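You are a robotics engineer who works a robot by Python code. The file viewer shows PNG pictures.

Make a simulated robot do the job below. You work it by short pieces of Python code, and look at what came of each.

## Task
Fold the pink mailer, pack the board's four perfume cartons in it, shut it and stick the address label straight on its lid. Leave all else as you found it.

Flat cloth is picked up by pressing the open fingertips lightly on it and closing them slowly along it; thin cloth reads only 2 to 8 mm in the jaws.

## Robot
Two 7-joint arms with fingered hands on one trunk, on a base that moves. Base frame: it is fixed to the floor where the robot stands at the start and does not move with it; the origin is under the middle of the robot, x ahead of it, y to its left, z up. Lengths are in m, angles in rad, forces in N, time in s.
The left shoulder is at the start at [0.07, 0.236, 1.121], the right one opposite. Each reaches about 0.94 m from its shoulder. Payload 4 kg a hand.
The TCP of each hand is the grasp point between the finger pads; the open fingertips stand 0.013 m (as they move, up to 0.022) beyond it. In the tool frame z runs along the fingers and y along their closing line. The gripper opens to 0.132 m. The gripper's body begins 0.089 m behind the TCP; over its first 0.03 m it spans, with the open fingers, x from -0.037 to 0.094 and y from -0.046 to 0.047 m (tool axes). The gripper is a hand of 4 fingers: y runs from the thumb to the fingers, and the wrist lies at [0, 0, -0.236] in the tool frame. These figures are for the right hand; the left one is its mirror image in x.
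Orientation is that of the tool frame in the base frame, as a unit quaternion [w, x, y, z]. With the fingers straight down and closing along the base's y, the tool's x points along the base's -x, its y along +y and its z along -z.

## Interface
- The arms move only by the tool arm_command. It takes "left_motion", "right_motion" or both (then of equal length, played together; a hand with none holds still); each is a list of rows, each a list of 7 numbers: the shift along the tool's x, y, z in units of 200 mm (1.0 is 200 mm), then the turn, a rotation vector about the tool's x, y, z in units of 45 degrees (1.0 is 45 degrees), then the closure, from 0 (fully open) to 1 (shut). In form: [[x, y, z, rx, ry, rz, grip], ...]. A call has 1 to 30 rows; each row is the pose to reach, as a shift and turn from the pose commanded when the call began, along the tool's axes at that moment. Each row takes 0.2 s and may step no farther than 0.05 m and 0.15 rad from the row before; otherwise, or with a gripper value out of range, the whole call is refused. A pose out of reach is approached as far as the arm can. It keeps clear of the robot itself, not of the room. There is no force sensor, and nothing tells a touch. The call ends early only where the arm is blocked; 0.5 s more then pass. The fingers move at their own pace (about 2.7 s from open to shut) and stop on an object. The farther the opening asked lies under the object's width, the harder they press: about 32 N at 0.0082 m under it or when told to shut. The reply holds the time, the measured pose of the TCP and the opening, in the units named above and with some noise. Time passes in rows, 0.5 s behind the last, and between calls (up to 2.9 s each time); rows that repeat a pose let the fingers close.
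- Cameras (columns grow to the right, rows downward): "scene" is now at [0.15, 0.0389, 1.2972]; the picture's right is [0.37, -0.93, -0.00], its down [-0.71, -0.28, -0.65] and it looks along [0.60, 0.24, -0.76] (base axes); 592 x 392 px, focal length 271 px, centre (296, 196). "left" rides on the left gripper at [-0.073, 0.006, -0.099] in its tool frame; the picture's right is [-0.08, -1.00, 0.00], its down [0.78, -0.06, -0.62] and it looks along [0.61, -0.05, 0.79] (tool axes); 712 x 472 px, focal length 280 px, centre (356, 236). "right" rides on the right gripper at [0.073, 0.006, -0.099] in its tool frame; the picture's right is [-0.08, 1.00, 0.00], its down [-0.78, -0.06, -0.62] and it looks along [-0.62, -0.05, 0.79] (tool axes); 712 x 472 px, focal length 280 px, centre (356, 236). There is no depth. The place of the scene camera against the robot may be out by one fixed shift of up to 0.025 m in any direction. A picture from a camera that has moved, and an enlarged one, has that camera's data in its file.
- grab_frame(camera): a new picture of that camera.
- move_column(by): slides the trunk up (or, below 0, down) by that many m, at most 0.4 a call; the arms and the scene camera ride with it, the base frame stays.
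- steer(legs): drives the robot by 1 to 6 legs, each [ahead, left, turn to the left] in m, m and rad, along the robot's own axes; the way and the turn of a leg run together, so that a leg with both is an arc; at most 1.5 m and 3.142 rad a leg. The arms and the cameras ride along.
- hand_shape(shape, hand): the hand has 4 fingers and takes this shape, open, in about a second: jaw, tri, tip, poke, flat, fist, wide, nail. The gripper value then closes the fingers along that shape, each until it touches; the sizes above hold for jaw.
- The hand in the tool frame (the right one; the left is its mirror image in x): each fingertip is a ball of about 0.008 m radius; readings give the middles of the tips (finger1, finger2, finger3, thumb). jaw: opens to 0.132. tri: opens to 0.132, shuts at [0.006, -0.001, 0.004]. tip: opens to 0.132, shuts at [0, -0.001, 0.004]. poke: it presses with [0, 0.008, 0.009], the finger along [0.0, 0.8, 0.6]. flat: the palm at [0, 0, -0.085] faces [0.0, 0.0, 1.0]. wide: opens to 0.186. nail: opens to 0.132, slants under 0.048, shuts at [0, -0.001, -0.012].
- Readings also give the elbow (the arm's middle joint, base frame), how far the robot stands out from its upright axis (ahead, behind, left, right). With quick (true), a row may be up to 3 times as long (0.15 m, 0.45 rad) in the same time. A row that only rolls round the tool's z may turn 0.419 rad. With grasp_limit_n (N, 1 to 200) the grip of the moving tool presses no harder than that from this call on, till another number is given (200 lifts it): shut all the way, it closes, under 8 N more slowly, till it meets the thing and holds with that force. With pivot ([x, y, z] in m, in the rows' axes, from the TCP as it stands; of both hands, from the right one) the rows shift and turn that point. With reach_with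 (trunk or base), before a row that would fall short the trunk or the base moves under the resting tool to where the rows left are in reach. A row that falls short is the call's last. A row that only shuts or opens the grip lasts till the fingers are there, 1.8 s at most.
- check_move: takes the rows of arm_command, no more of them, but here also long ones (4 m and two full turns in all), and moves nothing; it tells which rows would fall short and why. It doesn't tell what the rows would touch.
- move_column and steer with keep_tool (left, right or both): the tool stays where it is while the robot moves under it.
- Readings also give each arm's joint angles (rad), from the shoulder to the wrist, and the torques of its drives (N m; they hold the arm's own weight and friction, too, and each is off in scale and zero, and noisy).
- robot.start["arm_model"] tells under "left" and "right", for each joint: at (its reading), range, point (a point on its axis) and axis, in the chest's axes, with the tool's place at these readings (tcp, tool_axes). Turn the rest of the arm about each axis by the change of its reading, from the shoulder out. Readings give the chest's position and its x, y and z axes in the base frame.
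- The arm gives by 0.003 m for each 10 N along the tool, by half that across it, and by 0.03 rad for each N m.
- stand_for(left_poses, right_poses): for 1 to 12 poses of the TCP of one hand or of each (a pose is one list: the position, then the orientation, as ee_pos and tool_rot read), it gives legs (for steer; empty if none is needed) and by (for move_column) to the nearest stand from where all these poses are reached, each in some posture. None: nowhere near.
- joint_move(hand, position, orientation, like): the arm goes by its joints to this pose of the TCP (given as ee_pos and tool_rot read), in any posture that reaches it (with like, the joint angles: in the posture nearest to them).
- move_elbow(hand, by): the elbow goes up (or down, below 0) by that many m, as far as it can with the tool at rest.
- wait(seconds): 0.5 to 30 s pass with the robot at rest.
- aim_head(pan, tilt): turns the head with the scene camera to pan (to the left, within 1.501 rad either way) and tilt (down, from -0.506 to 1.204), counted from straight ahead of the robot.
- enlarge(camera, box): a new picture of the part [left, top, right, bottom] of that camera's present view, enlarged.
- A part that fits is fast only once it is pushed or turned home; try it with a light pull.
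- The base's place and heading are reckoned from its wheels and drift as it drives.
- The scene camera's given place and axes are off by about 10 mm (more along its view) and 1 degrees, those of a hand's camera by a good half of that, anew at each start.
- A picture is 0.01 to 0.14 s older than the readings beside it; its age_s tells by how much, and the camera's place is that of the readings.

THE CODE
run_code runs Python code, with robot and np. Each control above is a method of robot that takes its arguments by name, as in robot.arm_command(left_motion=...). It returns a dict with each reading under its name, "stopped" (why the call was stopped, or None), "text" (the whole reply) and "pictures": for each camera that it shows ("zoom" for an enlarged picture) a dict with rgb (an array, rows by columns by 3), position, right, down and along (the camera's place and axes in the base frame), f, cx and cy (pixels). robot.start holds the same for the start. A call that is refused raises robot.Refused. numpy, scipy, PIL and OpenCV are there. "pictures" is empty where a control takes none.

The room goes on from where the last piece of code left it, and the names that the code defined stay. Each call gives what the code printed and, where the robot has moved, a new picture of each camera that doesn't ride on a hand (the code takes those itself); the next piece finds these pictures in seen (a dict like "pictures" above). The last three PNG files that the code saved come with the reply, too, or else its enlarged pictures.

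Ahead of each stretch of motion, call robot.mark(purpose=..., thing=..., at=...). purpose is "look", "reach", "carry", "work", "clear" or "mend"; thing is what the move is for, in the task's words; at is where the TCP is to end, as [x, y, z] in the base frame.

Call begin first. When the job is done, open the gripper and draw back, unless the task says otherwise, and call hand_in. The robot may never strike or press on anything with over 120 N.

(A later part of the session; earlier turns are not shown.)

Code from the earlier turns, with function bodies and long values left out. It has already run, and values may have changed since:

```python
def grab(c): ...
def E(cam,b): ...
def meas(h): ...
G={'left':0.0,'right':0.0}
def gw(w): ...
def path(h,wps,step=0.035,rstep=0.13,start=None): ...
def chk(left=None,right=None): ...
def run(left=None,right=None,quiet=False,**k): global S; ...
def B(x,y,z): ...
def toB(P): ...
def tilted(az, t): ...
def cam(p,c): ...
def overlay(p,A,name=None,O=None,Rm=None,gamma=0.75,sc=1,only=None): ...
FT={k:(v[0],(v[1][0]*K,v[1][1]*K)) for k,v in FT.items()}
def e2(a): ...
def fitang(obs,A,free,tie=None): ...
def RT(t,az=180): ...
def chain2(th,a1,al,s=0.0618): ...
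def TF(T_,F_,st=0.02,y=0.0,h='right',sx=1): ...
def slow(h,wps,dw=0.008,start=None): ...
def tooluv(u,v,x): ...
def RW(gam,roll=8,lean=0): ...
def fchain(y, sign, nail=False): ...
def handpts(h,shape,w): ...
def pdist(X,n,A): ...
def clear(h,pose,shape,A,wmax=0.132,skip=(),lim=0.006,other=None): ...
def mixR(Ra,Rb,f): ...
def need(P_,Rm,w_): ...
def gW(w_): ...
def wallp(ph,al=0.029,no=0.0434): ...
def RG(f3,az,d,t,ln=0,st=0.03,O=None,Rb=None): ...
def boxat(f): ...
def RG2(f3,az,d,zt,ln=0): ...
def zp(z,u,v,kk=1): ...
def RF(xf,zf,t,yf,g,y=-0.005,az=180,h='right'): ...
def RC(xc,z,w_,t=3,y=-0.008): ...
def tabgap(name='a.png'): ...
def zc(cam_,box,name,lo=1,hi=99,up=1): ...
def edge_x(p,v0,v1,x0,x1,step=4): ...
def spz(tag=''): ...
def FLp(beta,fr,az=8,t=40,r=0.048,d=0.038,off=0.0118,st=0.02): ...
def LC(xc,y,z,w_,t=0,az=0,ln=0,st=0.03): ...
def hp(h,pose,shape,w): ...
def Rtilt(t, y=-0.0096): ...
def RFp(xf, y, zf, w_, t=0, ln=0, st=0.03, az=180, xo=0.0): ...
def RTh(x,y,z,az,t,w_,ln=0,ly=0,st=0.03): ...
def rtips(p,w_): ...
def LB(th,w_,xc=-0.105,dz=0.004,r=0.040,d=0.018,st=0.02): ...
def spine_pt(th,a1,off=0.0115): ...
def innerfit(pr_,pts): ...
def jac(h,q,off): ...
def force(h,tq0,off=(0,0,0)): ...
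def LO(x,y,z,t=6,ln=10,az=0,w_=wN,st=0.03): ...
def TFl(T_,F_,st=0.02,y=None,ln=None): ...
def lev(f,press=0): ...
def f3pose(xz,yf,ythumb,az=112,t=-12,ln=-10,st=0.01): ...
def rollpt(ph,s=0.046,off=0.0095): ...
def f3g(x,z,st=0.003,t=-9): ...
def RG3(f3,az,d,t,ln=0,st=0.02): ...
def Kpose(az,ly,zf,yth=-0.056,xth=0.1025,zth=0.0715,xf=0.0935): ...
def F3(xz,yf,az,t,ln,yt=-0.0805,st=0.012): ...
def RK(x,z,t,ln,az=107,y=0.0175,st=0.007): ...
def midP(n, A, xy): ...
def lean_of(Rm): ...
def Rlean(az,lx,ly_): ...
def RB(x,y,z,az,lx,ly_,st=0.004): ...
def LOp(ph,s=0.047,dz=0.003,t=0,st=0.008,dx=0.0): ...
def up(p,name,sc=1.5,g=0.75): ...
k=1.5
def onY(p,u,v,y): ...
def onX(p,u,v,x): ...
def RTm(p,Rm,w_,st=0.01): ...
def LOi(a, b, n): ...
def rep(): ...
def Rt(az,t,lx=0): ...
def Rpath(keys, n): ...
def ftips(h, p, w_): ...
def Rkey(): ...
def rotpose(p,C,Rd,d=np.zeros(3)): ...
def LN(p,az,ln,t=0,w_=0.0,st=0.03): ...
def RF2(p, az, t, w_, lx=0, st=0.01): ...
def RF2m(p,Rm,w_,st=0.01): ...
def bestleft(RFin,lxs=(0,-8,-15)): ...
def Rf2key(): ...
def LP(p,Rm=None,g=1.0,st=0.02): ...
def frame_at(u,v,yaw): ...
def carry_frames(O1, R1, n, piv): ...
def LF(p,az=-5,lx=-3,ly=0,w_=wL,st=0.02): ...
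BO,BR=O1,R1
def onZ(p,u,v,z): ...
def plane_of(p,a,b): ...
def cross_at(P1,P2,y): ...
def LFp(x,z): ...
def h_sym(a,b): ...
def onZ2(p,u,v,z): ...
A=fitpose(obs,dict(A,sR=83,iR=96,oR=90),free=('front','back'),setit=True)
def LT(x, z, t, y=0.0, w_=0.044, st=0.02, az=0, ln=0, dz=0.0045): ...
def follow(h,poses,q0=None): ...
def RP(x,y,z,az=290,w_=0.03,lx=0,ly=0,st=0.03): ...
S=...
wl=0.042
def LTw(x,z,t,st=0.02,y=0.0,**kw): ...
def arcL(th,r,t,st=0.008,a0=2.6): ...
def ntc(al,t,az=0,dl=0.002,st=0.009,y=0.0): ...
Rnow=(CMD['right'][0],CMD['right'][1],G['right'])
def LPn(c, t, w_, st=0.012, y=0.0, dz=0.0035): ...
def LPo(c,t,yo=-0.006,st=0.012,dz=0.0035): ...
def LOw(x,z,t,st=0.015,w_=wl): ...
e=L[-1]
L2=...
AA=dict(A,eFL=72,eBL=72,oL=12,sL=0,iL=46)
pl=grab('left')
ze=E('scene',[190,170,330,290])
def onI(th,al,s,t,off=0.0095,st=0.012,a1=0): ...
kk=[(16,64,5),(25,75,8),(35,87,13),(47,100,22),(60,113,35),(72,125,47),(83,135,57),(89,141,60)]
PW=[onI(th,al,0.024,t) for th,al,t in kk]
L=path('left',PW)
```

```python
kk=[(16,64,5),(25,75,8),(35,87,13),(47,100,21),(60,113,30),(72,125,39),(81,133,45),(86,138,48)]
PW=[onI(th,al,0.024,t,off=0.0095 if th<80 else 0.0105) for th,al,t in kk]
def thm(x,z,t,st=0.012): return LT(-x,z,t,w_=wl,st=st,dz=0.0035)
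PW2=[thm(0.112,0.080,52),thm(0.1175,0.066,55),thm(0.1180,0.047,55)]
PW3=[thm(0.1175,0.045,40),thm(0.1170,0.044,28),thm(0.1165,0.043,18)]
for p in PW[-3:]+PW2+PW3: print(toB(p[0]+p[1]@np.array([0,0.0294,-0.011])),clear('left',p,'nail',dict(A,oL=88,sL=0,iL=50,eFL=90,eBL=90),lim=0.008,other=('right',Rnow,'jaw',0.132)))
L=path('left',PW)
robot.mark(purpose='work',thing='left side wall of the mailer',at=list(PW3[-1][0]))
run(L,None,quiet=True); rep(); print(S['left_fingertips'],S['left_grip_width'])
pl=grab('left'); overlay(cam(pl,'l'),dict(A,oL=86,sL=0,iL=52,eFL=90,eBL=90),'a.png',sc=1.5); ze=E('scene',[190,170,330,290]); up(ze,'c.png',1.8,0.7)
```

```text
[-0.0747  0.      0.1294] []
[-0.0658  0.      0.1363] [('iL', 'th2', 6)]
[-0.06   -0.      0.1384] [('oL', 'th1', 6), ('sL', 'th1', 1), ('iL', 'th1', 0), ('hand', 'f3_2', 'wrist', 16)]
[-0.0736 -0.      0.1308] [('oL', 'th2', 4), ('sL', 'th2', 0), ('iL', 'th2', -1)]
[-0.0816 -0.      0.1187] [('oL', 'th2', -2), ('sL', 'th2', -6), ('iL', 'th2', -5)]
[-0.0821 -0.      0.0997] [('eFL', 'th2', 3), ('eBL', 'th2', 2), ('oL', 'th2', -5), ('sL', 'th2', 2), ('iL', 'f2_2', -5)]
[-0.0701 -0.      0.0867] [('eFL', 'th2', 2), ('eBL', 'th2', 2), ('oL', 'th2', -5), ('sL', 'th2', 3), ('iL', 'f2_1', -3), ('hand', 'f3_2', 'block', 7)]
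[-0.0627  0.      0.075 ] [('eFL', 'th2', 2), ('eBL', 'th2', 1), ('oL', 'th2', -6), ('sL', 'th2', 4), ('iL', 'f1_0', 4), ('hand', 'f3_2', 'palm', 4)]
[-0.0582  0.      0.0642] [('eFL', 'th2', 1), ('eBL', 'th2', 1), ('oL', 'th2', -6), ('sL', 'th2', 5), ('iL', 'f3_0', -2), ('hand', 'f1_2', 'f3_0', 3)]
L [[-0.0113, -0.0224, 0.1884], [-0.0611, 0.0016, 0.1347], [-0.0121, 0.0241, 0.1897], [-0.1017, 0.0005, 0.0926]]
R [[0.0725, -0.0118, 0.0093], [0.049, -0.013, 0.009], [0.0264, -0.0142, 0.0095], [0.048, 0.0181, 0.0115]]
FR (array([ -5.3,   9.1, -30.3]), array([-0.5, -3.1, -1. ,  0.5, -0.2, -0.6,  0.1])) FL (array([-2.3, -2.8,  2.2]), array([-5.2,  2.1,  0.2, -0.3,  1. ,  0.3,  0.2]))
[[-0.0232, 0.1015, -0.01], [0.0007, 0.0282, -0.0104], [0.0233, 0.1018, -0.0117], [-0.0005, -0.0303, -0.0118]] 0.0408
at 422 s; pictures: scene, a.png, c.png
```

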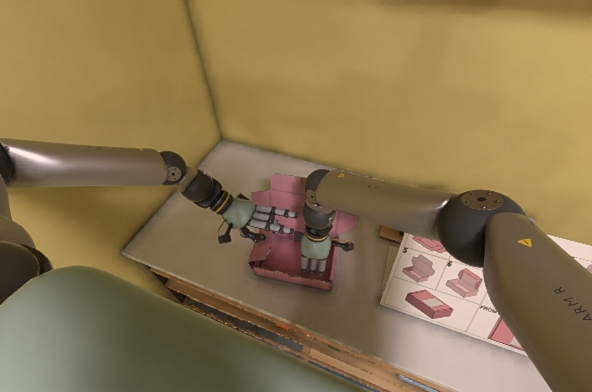

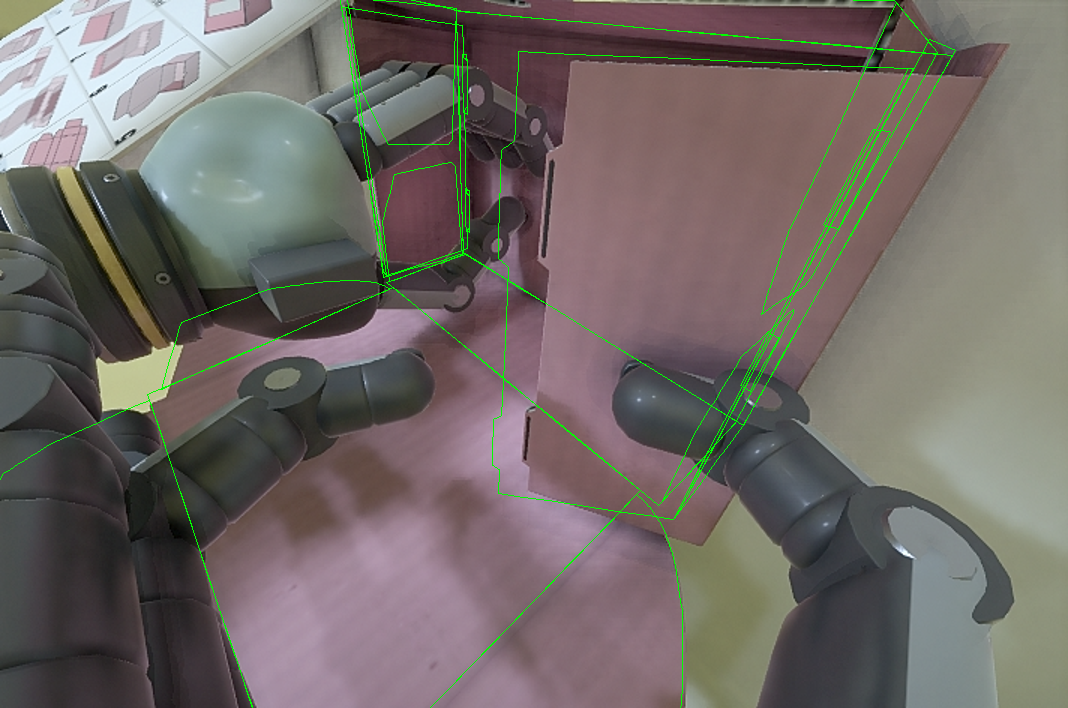

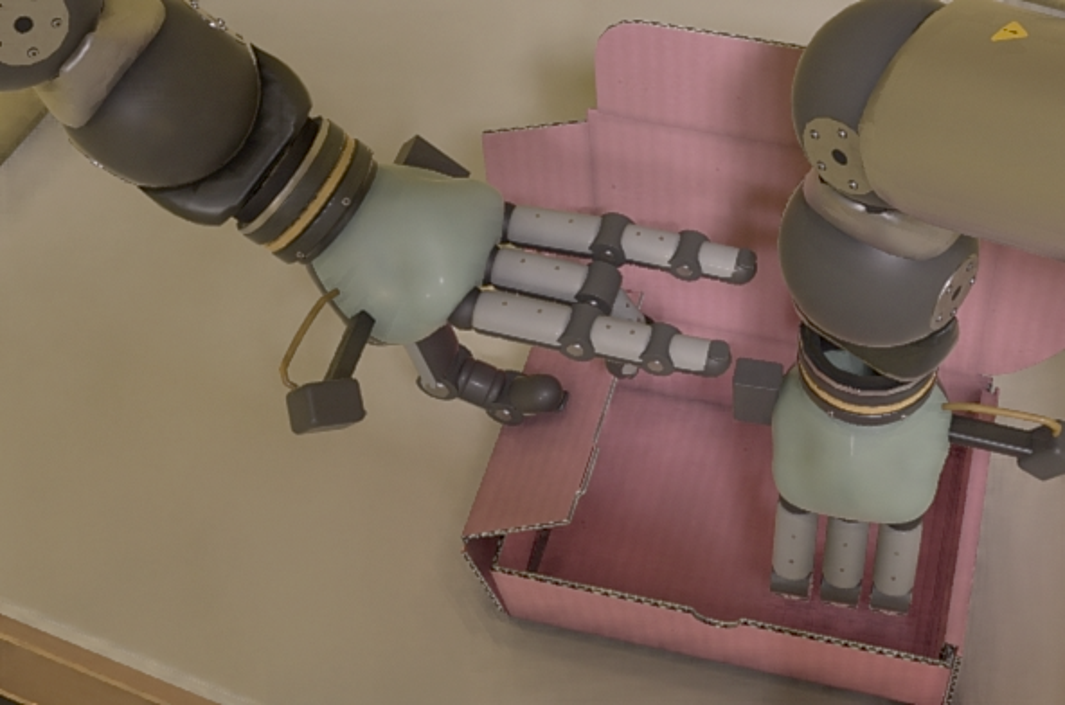

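```python
wr=0.028
def thm(x,z,t,w_=wr,st=0.02): return LT(-x,z,t,w_=w_,st=st,dz=0.0035)
PA=[thm(0.135,0.089,55,0.036),thm(0.172,0.082,64),thm(0.192,0.068,69),thm(0.192,0.044,69)]
PB=[thm(0.165,0.043,69,st=0.014),thm(0.140,0.045,65,st=0.014),thm(0.1195,0.047,55,st=0.012)]
PC_=[thm(0.1185,0.046,40),thm(0.1178,0.044,25),thm(0.1172,0.042,12)]
_=follow('left',PA+PB+PC_)
for p in PA+PB+PC_: print(toB(p[0]+p[1]@np.array([0,wr/2+0.0082,-0.011])),clear('left',p,'nail',dict(A,oL=88,sL=0,iL=50,eFL=90,eBL=90),skip=('oL','sL','iL','eFL','eBL'),lim=0.008,other=('right',Rnow,'jaw',0.132)))
L=path('left',PA+PB); print(len(L)); chk(L,None)
```

```text
[ 0.66  1.25 -1.18  1.64 -0.69  0.6   0.47] err 0.0000 0.000 elb [0.256 0.431 1.199] wrist [0.519 0.333 0.998]
[ 0.61  1.23 -1.19  1.43 -0.67  0.88  0.34] err 0.0000 0.000 elb [0.254 0.428 1.19 ] wrist [0.51  0.393 0.959]
[ 0.63  1.18 -1.26  1.26 -0.69  1.06  0.25] err 0.0000 0.000 elb [0.265 0.42  1.176] wrist [0.506 0.422 0.928]
[ 0.63  1.12 -1.3   1.17 -0.69  1.08  0.2 ] err 0.0000 0.000 elb [0.276 0.41  1.161] wrist [0.506 0.422 0.904]
[ 0.59  1.11 -1.23  1.23 -0.67  1.01  0.25] err 0.0000 0.000 elb [0.272 0.408 1.155] wrist [0.51  0.396 0.903]
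[ 0.57  1.12 -1.18  1.36 -0.65  0.85  0.31] err 0.0000 0.000 elb [0.267 0.411 1.158] wrist [0.514 0.363 0.919]
[ 0.61  1.15 -1.19  1.53 -0.68  0.58  0.41] err 0.0000 0.000 elb [0.269 0.416 1.17 ] wrist [0.52  0.32  0.952]
[ 0.76  1.16 -1.29  1.68 -0.77  0.27  0.52] err 0.0000 0.000 elb [0.284 0.417 1.186] wrist [0.527 0.275 0.99 ]
[ 0.97  1.1  -1.48  1.76 -0.89 -0.    0.68] err 0.0000 0.000 elb [0.319 0.405 1.198] wrist [0.534 0.222 1.014]
[ 1.17  0.97 -1.69  1.78 -1.   -0.18  0.87] err 0.0000 0.000 elb [0.365 0.38  1.211] wrist [0.541 0.172 1.023]
[-0.1049 -0.      0.1333] []
[-0.1504 -0.      0.1269] []
[-0.1741  0.      0.1147] []
[-0.1741  0.      0.0907] []
[-0.1471 -0.      0.0897] []
[-0.1192  0.      0.0903] []
[-0.0917 -0.      0.0881] []
[-0.082  -0.      0.0786] [('hand', 'f3_2', 'block', 17)]
[-0.075  -0.      0.0661] [('hand', 'f3_2', 'palm', 16)]
[-0.0713 -0.      0.054 ] [('hand', 'f1_2', 'f3_0', 14)]
15
every row is in reach
left fingertips at the last pose, as now bent (base frame): [[0.462, 0.276, 0.901], [0.46, 0.324, 0.843], [0.501, 0.3, 0.903], [0.442, 0.354, 0.795]]
at 422 s; pictures: scene
```

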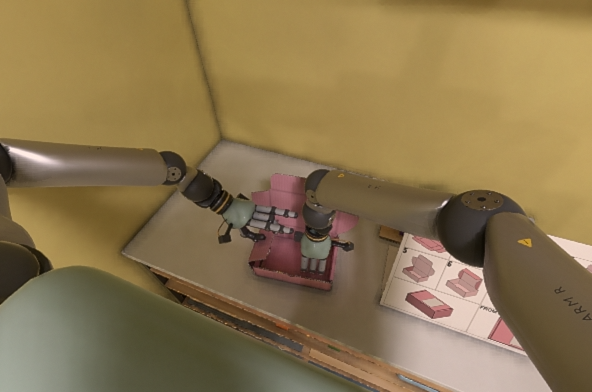

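```python
PA=[thm(0.135,0.089,55,0.042),thm(0.170,0.082,64,0.040),thm(0.192,0.068,69),thm(0.192,0.044,69)]
L=path('left',PA)
run(L,None,quiet=True); rep(); print(S['left_fingertips'],S['left_grip_width'])
pl=grab('left'); overlay(cam(pl,'l'),dict(A,oL=40,sL=0,iL=48,eFL=90,eBL=90),'a.png',sc=1.5); ze=E('scene',[170,170,330,290]); up(ze,'c.png',1.8,0.7)
```

```text
L [[-0.1457, -0.0213, 0.1614], [-0.1755, 0.0009, 0.0856], [-0.1459, 0.0244, 0.1611], [-0.1918, 0.0009, 0.047]]
R [[0.0725, -0.0116, 0.0093], [0.049, -0.0129, 0.009], [0.0264, -0.014, 0.0095], [0.048, 0.0182, 0.0115]]
FR (array([ -5.5,   9.6, -30.3]), array([-0.7, -2.2, -0.6,  0.7, -0.2, -0.6,  0.1])) FL (array([-11.9,  -5.2,   4.7]), array([-4.1,  1.5,  0.5,  0.9,  1.2, -0.1,  0.3]))
[[-0.0227, 0.1019, -0.0114], [-0.0001, 0.0205, -0.0118], [0.023, 0.1018, -0.0114], [0.0002, -0.0213, -0.013]] 0.0238
at 424 s; pictures: scene, a.png, c.png
```

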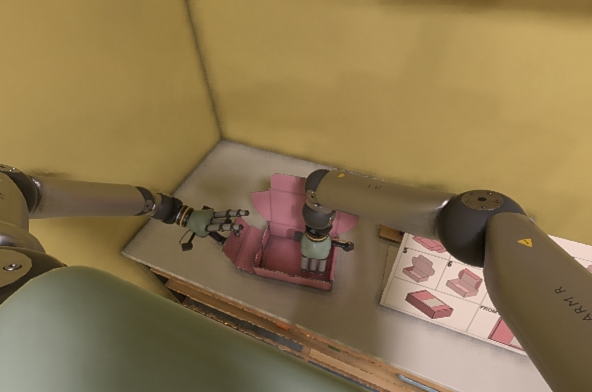

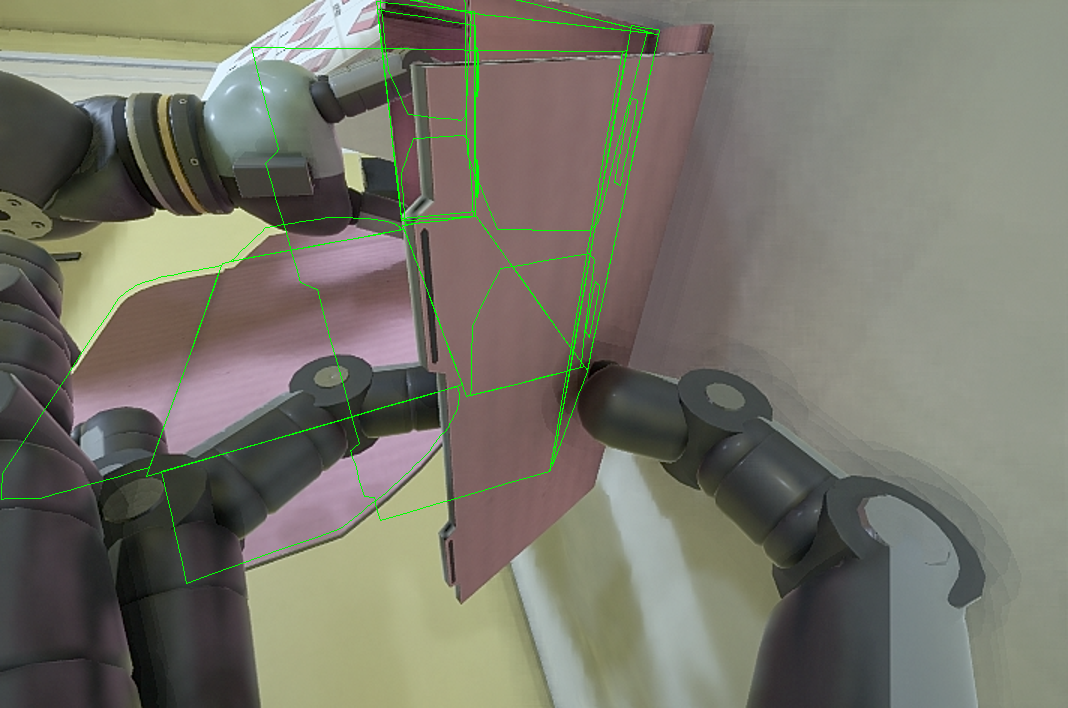

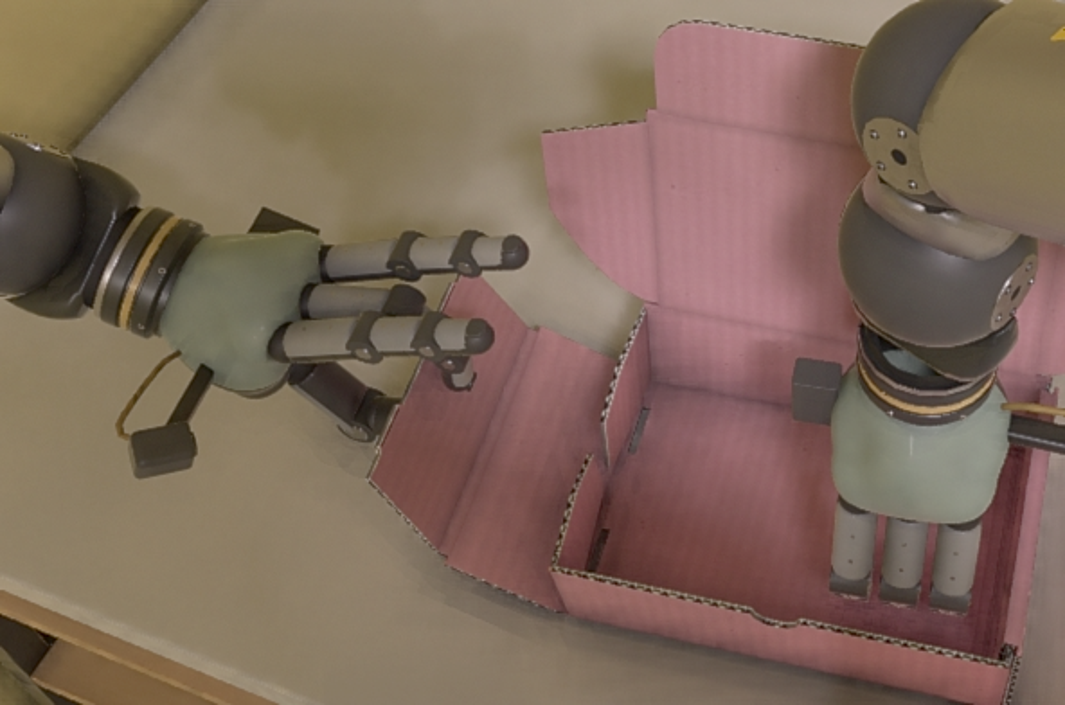

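```python
pl_=cam(pl,'l'); ZE=cam(ze,'s')
obs=[('iFL',pl_,420/k,66/k),('iBL',pl_,460/k,602/k),(('iL',(-0.176,-0.0657)),pl_,708/k,53/k),(('iL',(-0.176,0.0657)),pl_,597/k,482/k),('iFL',ZE,371/1.8,480/1.8),(('oL',(-0.17,-0.0697)),ZE,447/1.8,566/1.8),(('oL',(-0.17,0.0697)),ZE,538/1.8,326/1.8)]
A=fitang(obs,dict(A,oL=30,sL=0,iL=42),('oL','iL'))
for s in (0,0.0618): print(chain2(A['oL'],0,A['oL']+A['iL'],s)[3])
```

```text
{'oL': 26.5, 'iL': 40.8} res [2.  2.3 1.3 2.4 3.  2.3 3.2]
[0.1687 0.029 ]
[0.1925 0.086 ]
at 424 s; pictures: none, as the robot has not moved
```

```python
PA=[thm(0.200,0.066,68,0.028),thm(0.221,0.070,68,0.020),thm(0.216,0.056,68,0.008),thm(0.207,0.045,68,0.008)]
PB=[thm(0.185,0.045,68,0.008,st=0.014),thm(0.160,0.045,68,0.008,st=0.014),thm(0.143,0.045,68,0.018,st=0.012),thm(0.128,0.046,65,0.030,st=0.012),thm(0.1195,0.046,58,0.032,st=0.012)]
L=path('left',PA); LB_=path('left',PB,start=L[-1])
for p in L: print(toB(p[0]+p[1]@np.array([0,(1-p[2])*0.066+0.0082,-0.011])),clear('left',p,'nail',A,lim=0.005))
run(L,None,quiet=True); rep()
pl=grab('left'); overlay(cam(pl,'l'),A,'a.png',sc=1.5)
```

```text
[-0.1778  0.      0.1015] [('iL', 'th2', 1)]
[-0.1814 -0.      0.1123] [('iL', 'th2', 0)]
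[-0.1934 -0.      0.1106] []
[-0.2054 -0.      0.1089] []
[-0.2051 -0.      0.0964] []
[-0.2049  0.      0.0838] [('iL', 'f2_2', 1)]
[-0.1959 -0.      0.0728] [('iL', 'f2_2', -9)]
L [[-0.1589, -0.0223, 0.1456], [-0.2043, -0.0002, 0.0622], [-0.1612, 0.0241, 0.1487], [-0.2088, 0.0009, 0.05]]
R [[0.0724, -0.0116, 0.0093], [0.0489, -0.0128, 0.0091], [0.0263, -0.014, 0.0095], [0.0479, 0.0183, 0.0114]]
FR (array([ -5.1,   9.7, -30.3]), array([-0.4, -3.5, -1.2,  0.2, -0.2, -0.5,  0.1])) FL (array([-13. ,  -5.6,   5. ]), array([-3.3,  1.4,  0.3,  0.8,  1.1, -0.1,  0.3]))
at 426 s; pictures: scene, a.png
```

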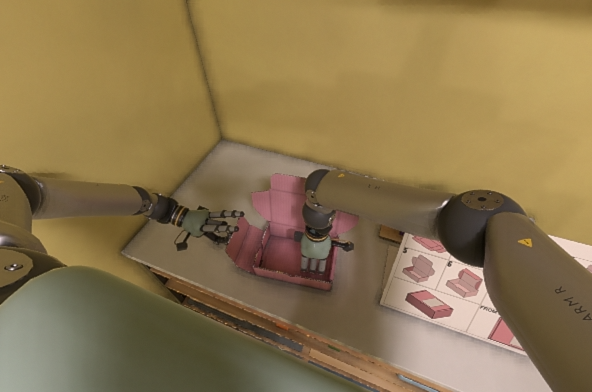

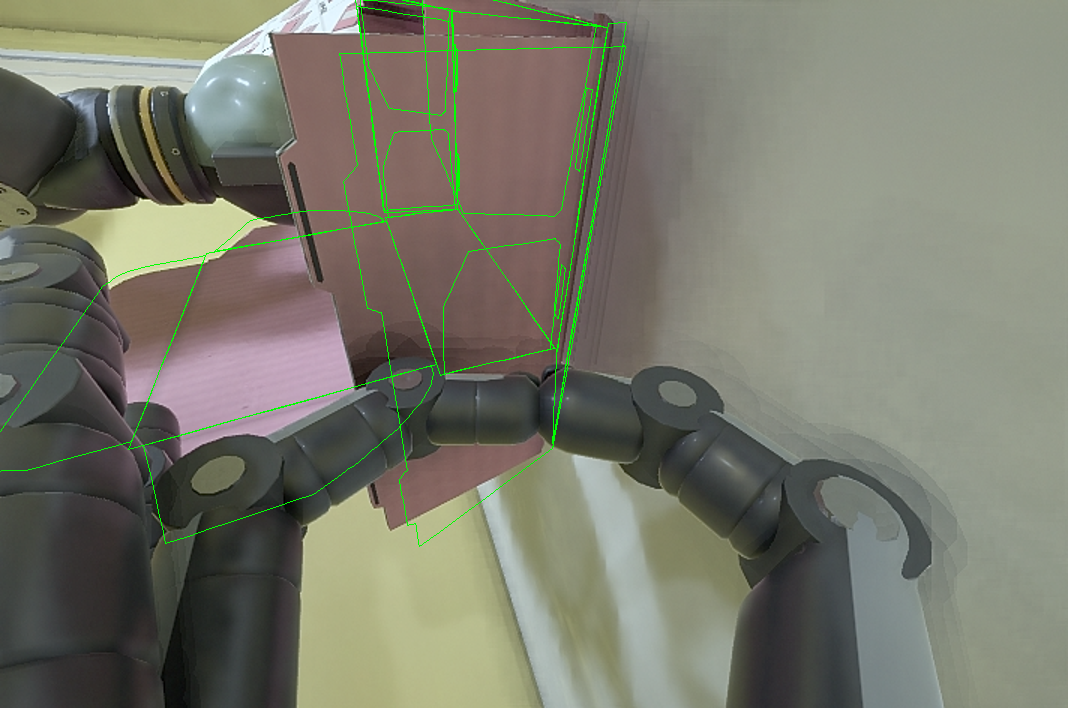

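```python
PB=[thm(0.185,0.045,68,0.008,st=0.014),thm(0.160,0.045,68,0.010,st=0.014),thm(0.143,0.045,68,0.024,st=0.012),thm(0.128,0.046,65,0.034,st=0.012),thm(0.1195,0.046,58,0.034,st=0.012)]
L=path('left',PB)
run(L,None,quiet=True); rep(); print(S['left_fingertips'])
pl=grab('left'); overlay(cam(pl,'l'),dict(A,oL=88,iL=48),'a.png',sc=1.5); ze=E('scene',[190,170,330,290]); up(ze,'c.png',1.8,0.7)
```

```text
L [[-0.0509, -0.0223, 0.1527], [-0.0901, -0.0001, 0.0931], [-0.0528, 0.0236, 0.156], [-0.1222, 0.0001, 0.0473]]
R [[0.0724, -0.0116, 0.0094], [0.0489, -0.0128, 0.0091], [0.0263, -0.014, 0.0095], [0.0479, 0.0183, 0.0114]]
FR (array([ -5.5,   9.5, -29.1]), array([-0.6, -2.6, -0.6,  0.1, -0.2, -0.4,  0.1])) FL (array([-3.9, -4.1,  3.6]), array([-3.6,  1. , -0.5,  0.1,  1.1,  0.1,  0.2]))
[[-0.023, 0.1001, -0.0102], [-0.0003, 0.0289, -0.0113], [0.0229, 0.1022, -0.0135], [0.0002, -0.0269, -0.0139]]
at 429 s; pictures: scene, a.png, c.png
```

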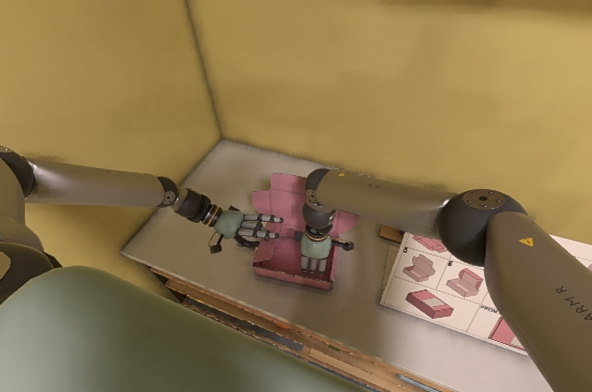

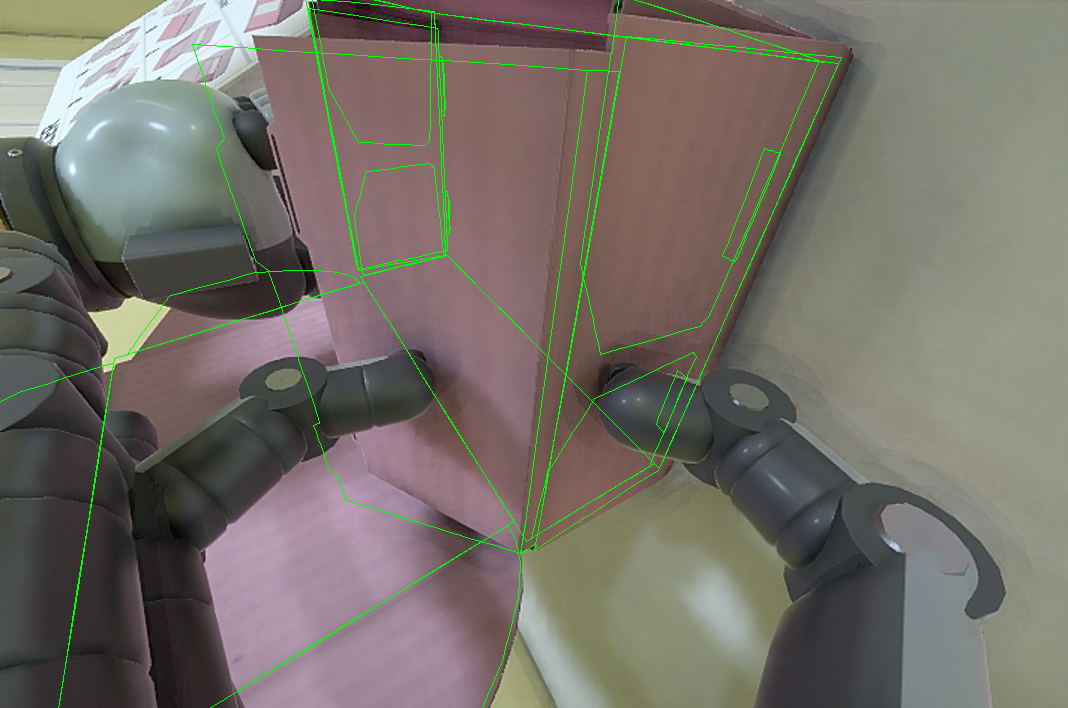

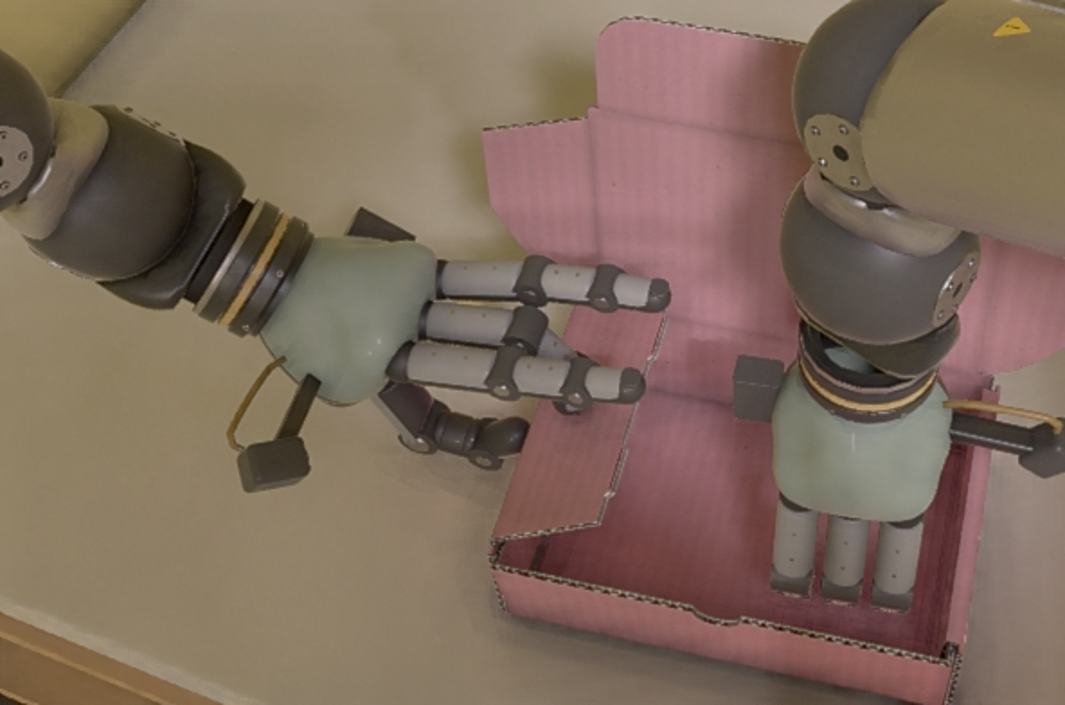

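```python
PC_=[thm(0.1185,0.044,45,0.034,st=0.006),thm(0.1175,0.039,32,0.034,st=0.006),thm(0.1170,0.033,24,0.034,st=0.006),thm(0.1170,0.027,22,0.034,st=0.006)]
L=path('left',PC_); print(len(L))
for p in L[-4:]: print(clear('left',(p[0],p[1],gw(0.04)),'nail',A,skip=('oL','sL','iL','eFL','eBL'),lim=0.008,other=('right',(meas('right')[0],meas('right')[1],G['right']),'jaw',0.132)))
run(L,None,quiet=True); rep(); print(S['left_fingertips'])
pl=grab('left'); overlay(cam(pl,'l'),dict(A,oL=90,sL=20,iL=110),'a.png',sc=1.5); ze=E('scene',[220,200,320,290]); up(ze,'c.png',1.8,0.7)
```

```text
8
[('hand', 'f3_2', 'palm', 13)]
[('hand', 'f1_2', 'f3_0', 9)]
[('hand', 'f1_2', 'f3_0', 8)]
[('hand', 'f1_2', 'f3_0', 8)]
L [[-0.004, -0.0202, 0.079], [-0.0701, 0.0021, 0.067], [-0.0048, 0.0255, 0.0793], [-0.1187, 0.0014, 0.0396]]
R [[0.0729, -0.0109, 0.0099], [0.0492, -0.0132, 0.0091], [0.0266, -0.0144, 0.0095], [0.0482, 0.0179, 0.0116]]
FR (array([ -4.7,   7.4, -28.8]), array([-0.1, -3.2, -1.4,  0.2, -0.2, -0.4,  0.1])) FL (array([ 11.4,   2.2, -30.8]), array([-2.2,  2.8, -0.3, -0.9,  0.8,  0.5, -0.1]))
[[-0.023, 0.0942, -0.0056], [-0.0005, 0.0286, -0.0196], [0.0227, 0.0936, -0.0059], [-0.0011, -0.0268, -0.0128]]
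at 431 s; pictures: scene, a.png, c.png
```

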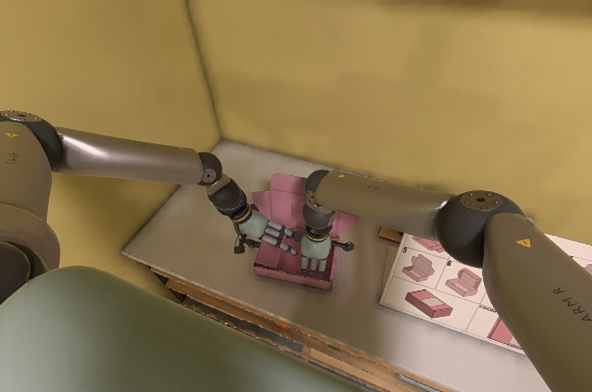

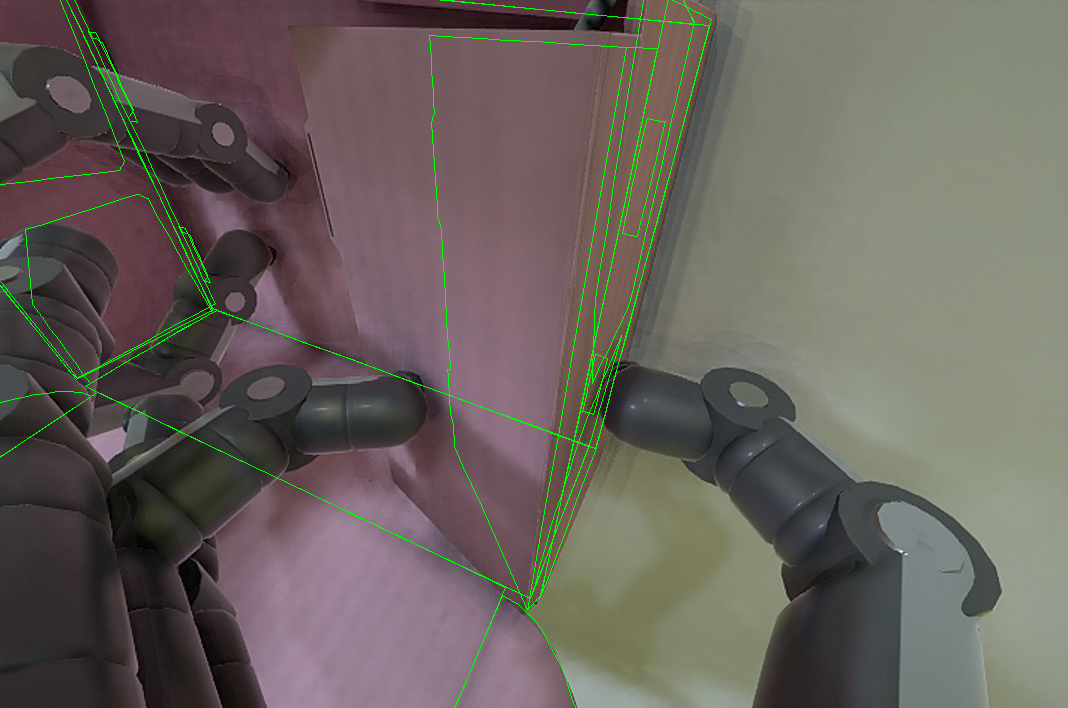

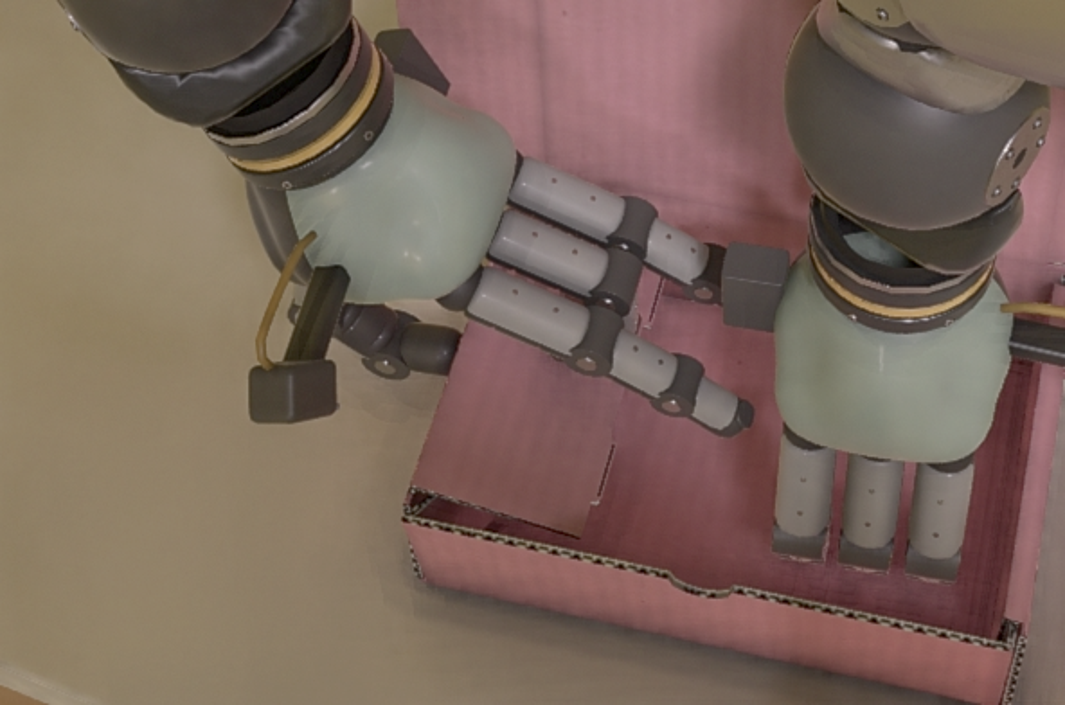

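```python
print(A)
rep()
pl=grab('left'); pr=grab('right'); ps=grab('scene')
up(pl,'l.png',2); up(pr,'r.png',2); up(ps,'s.png',2)
```

```text
{'front': np.float64(84.88088170423275), 'eFL': 88, 'eFR': 90, 'back': np.float64(86.56536401711907), 'eBL': 88, 'lid': np.float64(-3.5629732945953068), 'eBR': 90, 'oR': 90, 'sR': 83, 'iR': 96, 'oL': np.float64(26.522585457289612), 'sL': 0, 'iL': np.float64(40.81326214112526)}
L [[-0.004, -0.0202, 0.079], [-0.0701, 0.0021, 0.067], [-0.0048, 0.0255, 0.0793], [-0.1187, 0.0014, 0.0396]]
R [[0.0729, -0.0109, 0.0099], [0.0492, -0.0132, 0.0091], [0.0266, -0.0144, 0.0095], [0.0482, 0.0179, 0.0116]]
FR (array([ -4.7,   7.4, -28.8]), array([-0.1, -3.2, -1.4,  0.2, -0.2, -0.4,  0.1])) FL (array([ 11.4,   2.2, -30.8]), array([-2.2,  2.8, -0.3, -0.9,  0.8,  0.5, -0.1]))
at 431 s; pictures: l.png, r.png, s.png
```

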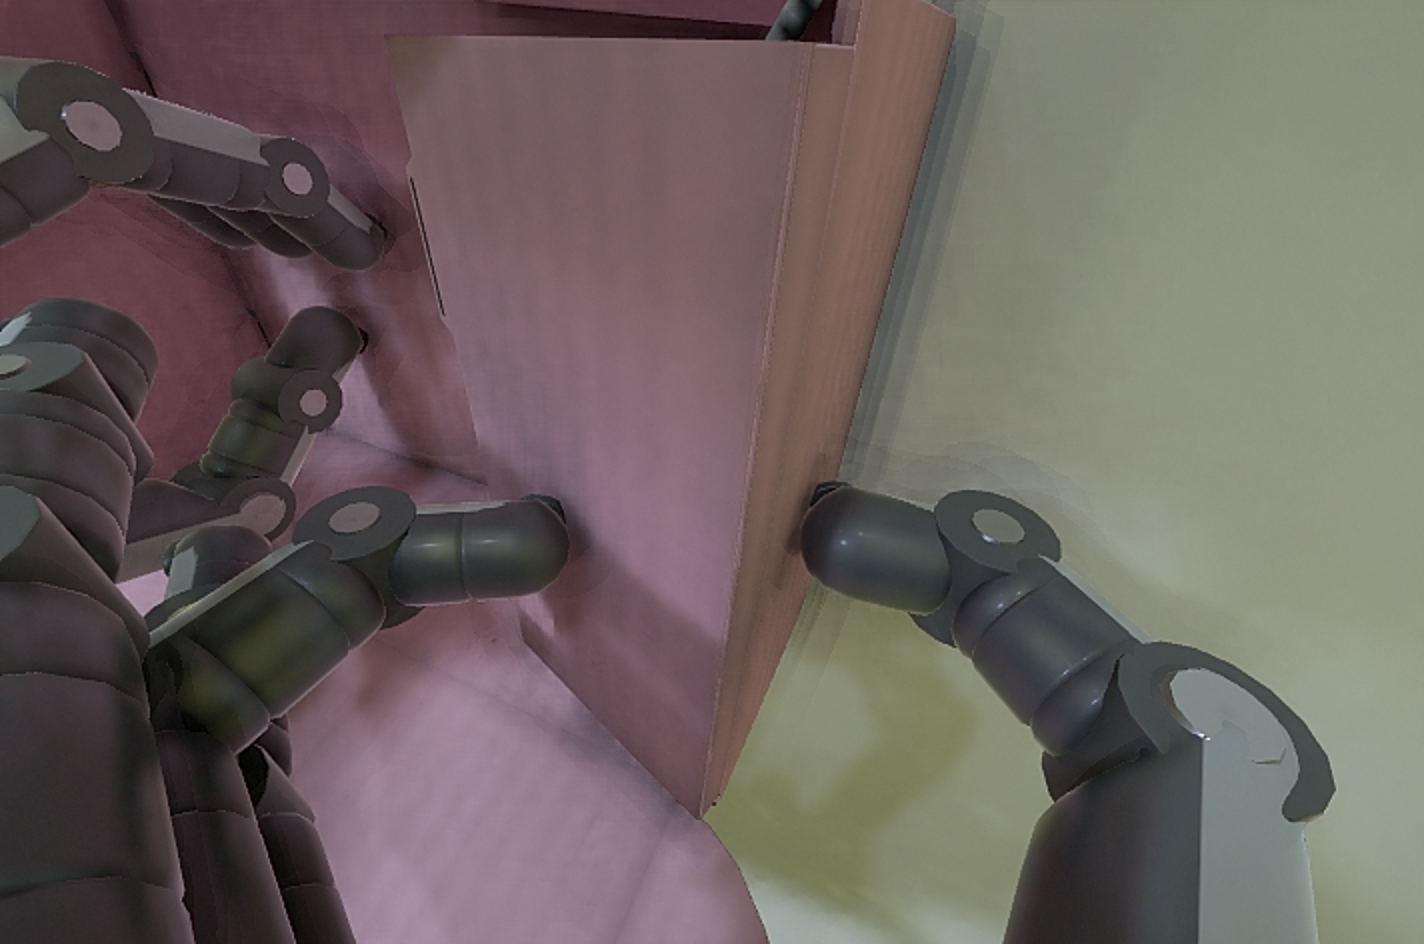

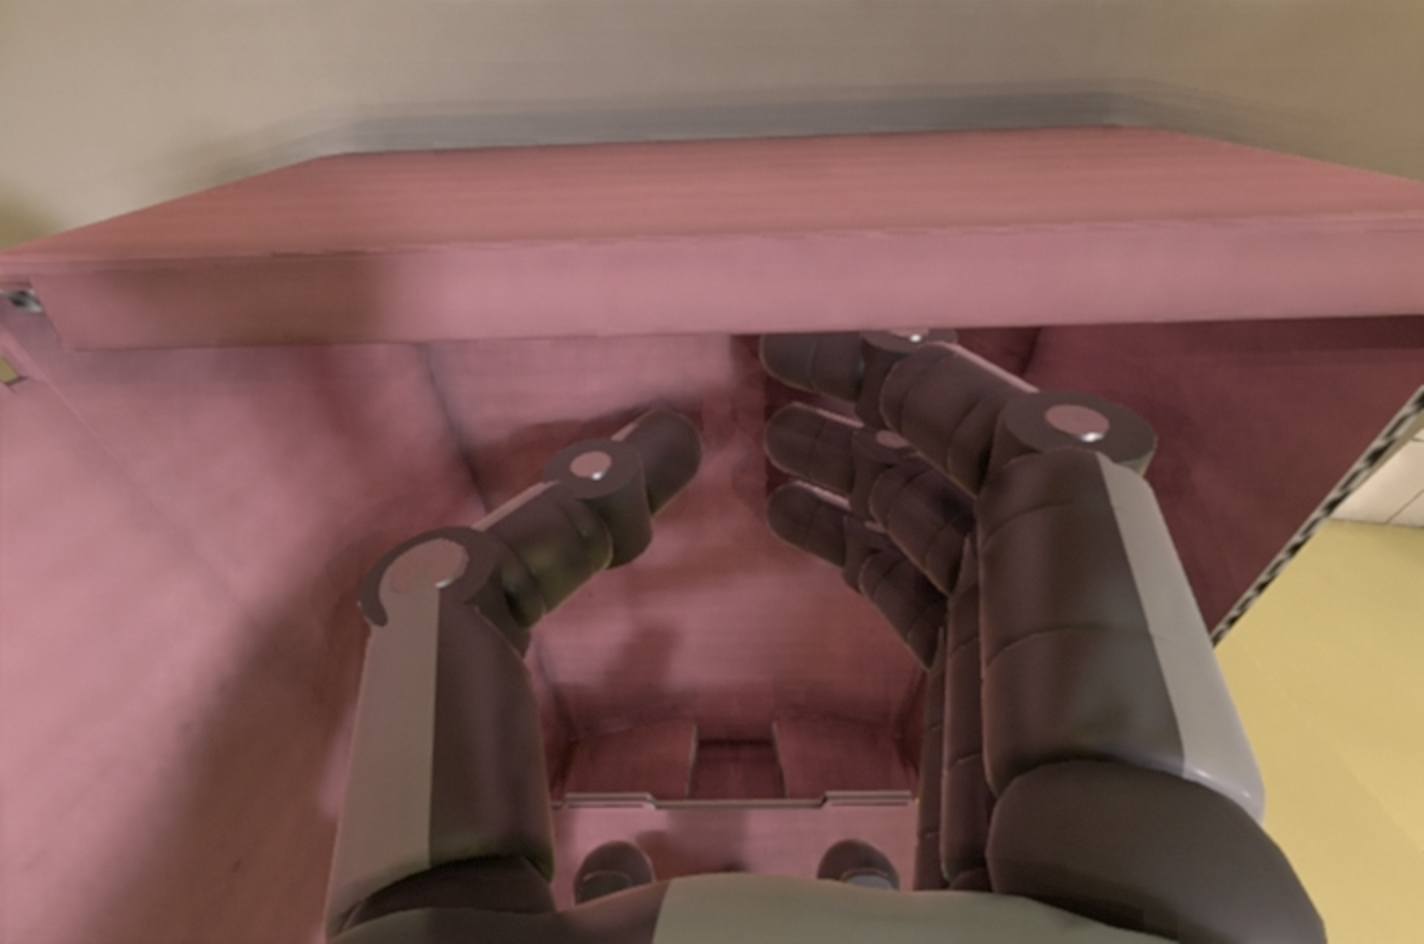

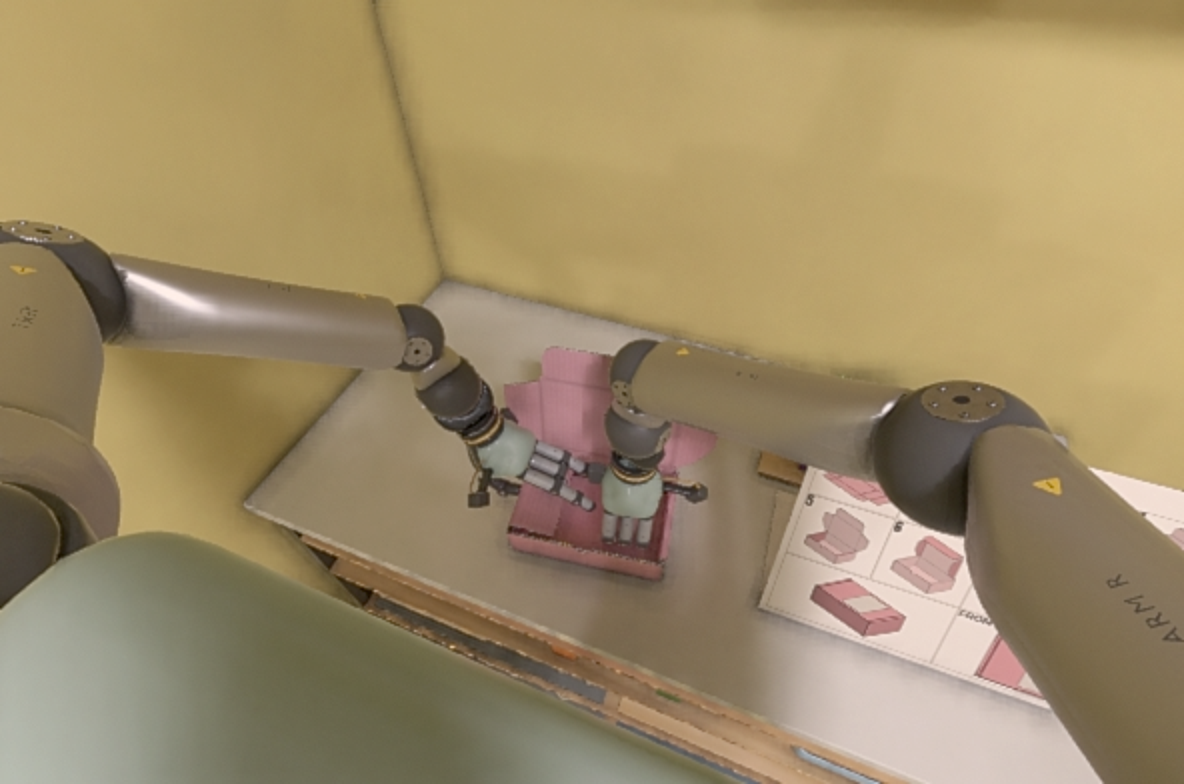

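```python
zr=E('right',[260,330,480,460]); up(zr,'zr.png',1.5,0.55)
zl=E('left',[330,0,500,110]); up(zl,'zl.png',1.5,0.6)
zs=E('scene',[240,220,350,295]); up(zs,'zs.png',1.5,0.6)
print(zr['rgb'].shape,zl['rgb'].shape,zs['rgb'].shape)
print({k:v for k,v in FT.items()})
```

```text
(472, 712, 3) (472, 712, 3) (392, 592, 3)
{'sFR': ('base', (np.float64(0.10153408447056618), np.float64(-0.03613418888511326))), 'sBR': ('base', (np.float64(0.10153408447056618), np.float64(0.03613418888511326))), 'sFL': ('base', (np.float64(-0.10153408447056618), np.float64(-0.03613418888511326))), 'sBL': ('base', (np.float64(-0.10153408447056618), np.float64(0.03613418888511326))), 'iFR': ('iR', (np.float64(0.23731103664493117), np.float64(-0.06241359898337746))), 'iBR': ('iR', (np.float64(0.23731103664493117), np.float64(0.06241359898337746))), 'iFL': ('iL', (np.float64(-0.23731103664493117), np.float64(-0.06241359898337746))), 'iBL': ('iL', (np.float64(-0.23731103664493117), np.float64(0.06241359898337746))), 'cFR': ('base', (np.float64(0.10651124547402531), np.float64(-0.06968025404842779))), 'cFL': ('base', (np.float64(-0.10651124547402531), np.float64(-0.06968025404842779))), 'cBR': ('base', (np.float64(0.10651124547402531), np.float64(0.06968025404842779))), 'cBL': ('base', (np.float64(-0.10651124547402531), np.float64(0.06968025404842779))), 'fR': ('fR', (np.float64(0.15080797840481153), np.float64(0.23741057986500033))), 'fL': ('fL', (np.float64(-0.15080797840481153), np.float64(0.23741057986500033))), 'wFR': ('front', (np.float64(0.10501809717298757), np.float64(-0.12990390219028322))), 'wFL': ('front', (np.float64(-0.10501809717298757), np.float64(-0.12990390219028322))), 'eFL1': ('eFL', (np.float64(-0.16922347411761032), np.float64(-0.11248383867817627))), 'eFL2': ('eFL', (np.float64(-0.14433766910031468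), np.float64(-0.12542445728717))), 'nR': ('front', (np.float64(0.01094975420761008), np.float64(-0.13040161829062913))), 'nL': ('front', (np.float64(-0.01094975420761008), np.float64(-0.13040161829062913))), 'eFL0': ('eFL', (np.float64(-0.16773032581657257), np.float64(-0.07266655065050324))), 'eFR1': ('eFR', (np.float64(0.16922347411761032), np.float64(-0.11248383867817627))), 'eFR2': ('eFR', (np.float64(0.14433766910031468), np.float64(-0.12542445728717))), 'eBR1': ('eBR', (0.169, 0.1125)), 'eBR2': ('eBR', (0.1443, 0.1255)), 'hR': ('back', (0.0975, 0.131)), 'hL': ('back', (-0.0975, 0.131)), 'lidL': ('lid', (-0.0965, 0.263)), 'lidR': ('lid', (0.0965, 0.263)), 'eBL1': ('eBL', (-0.169, 0.1125)), 'eBL2': ('eBL', (-0.1443, 0.1255))}
at 431 s; pictures: zr.png, zl.png, zs.png
```

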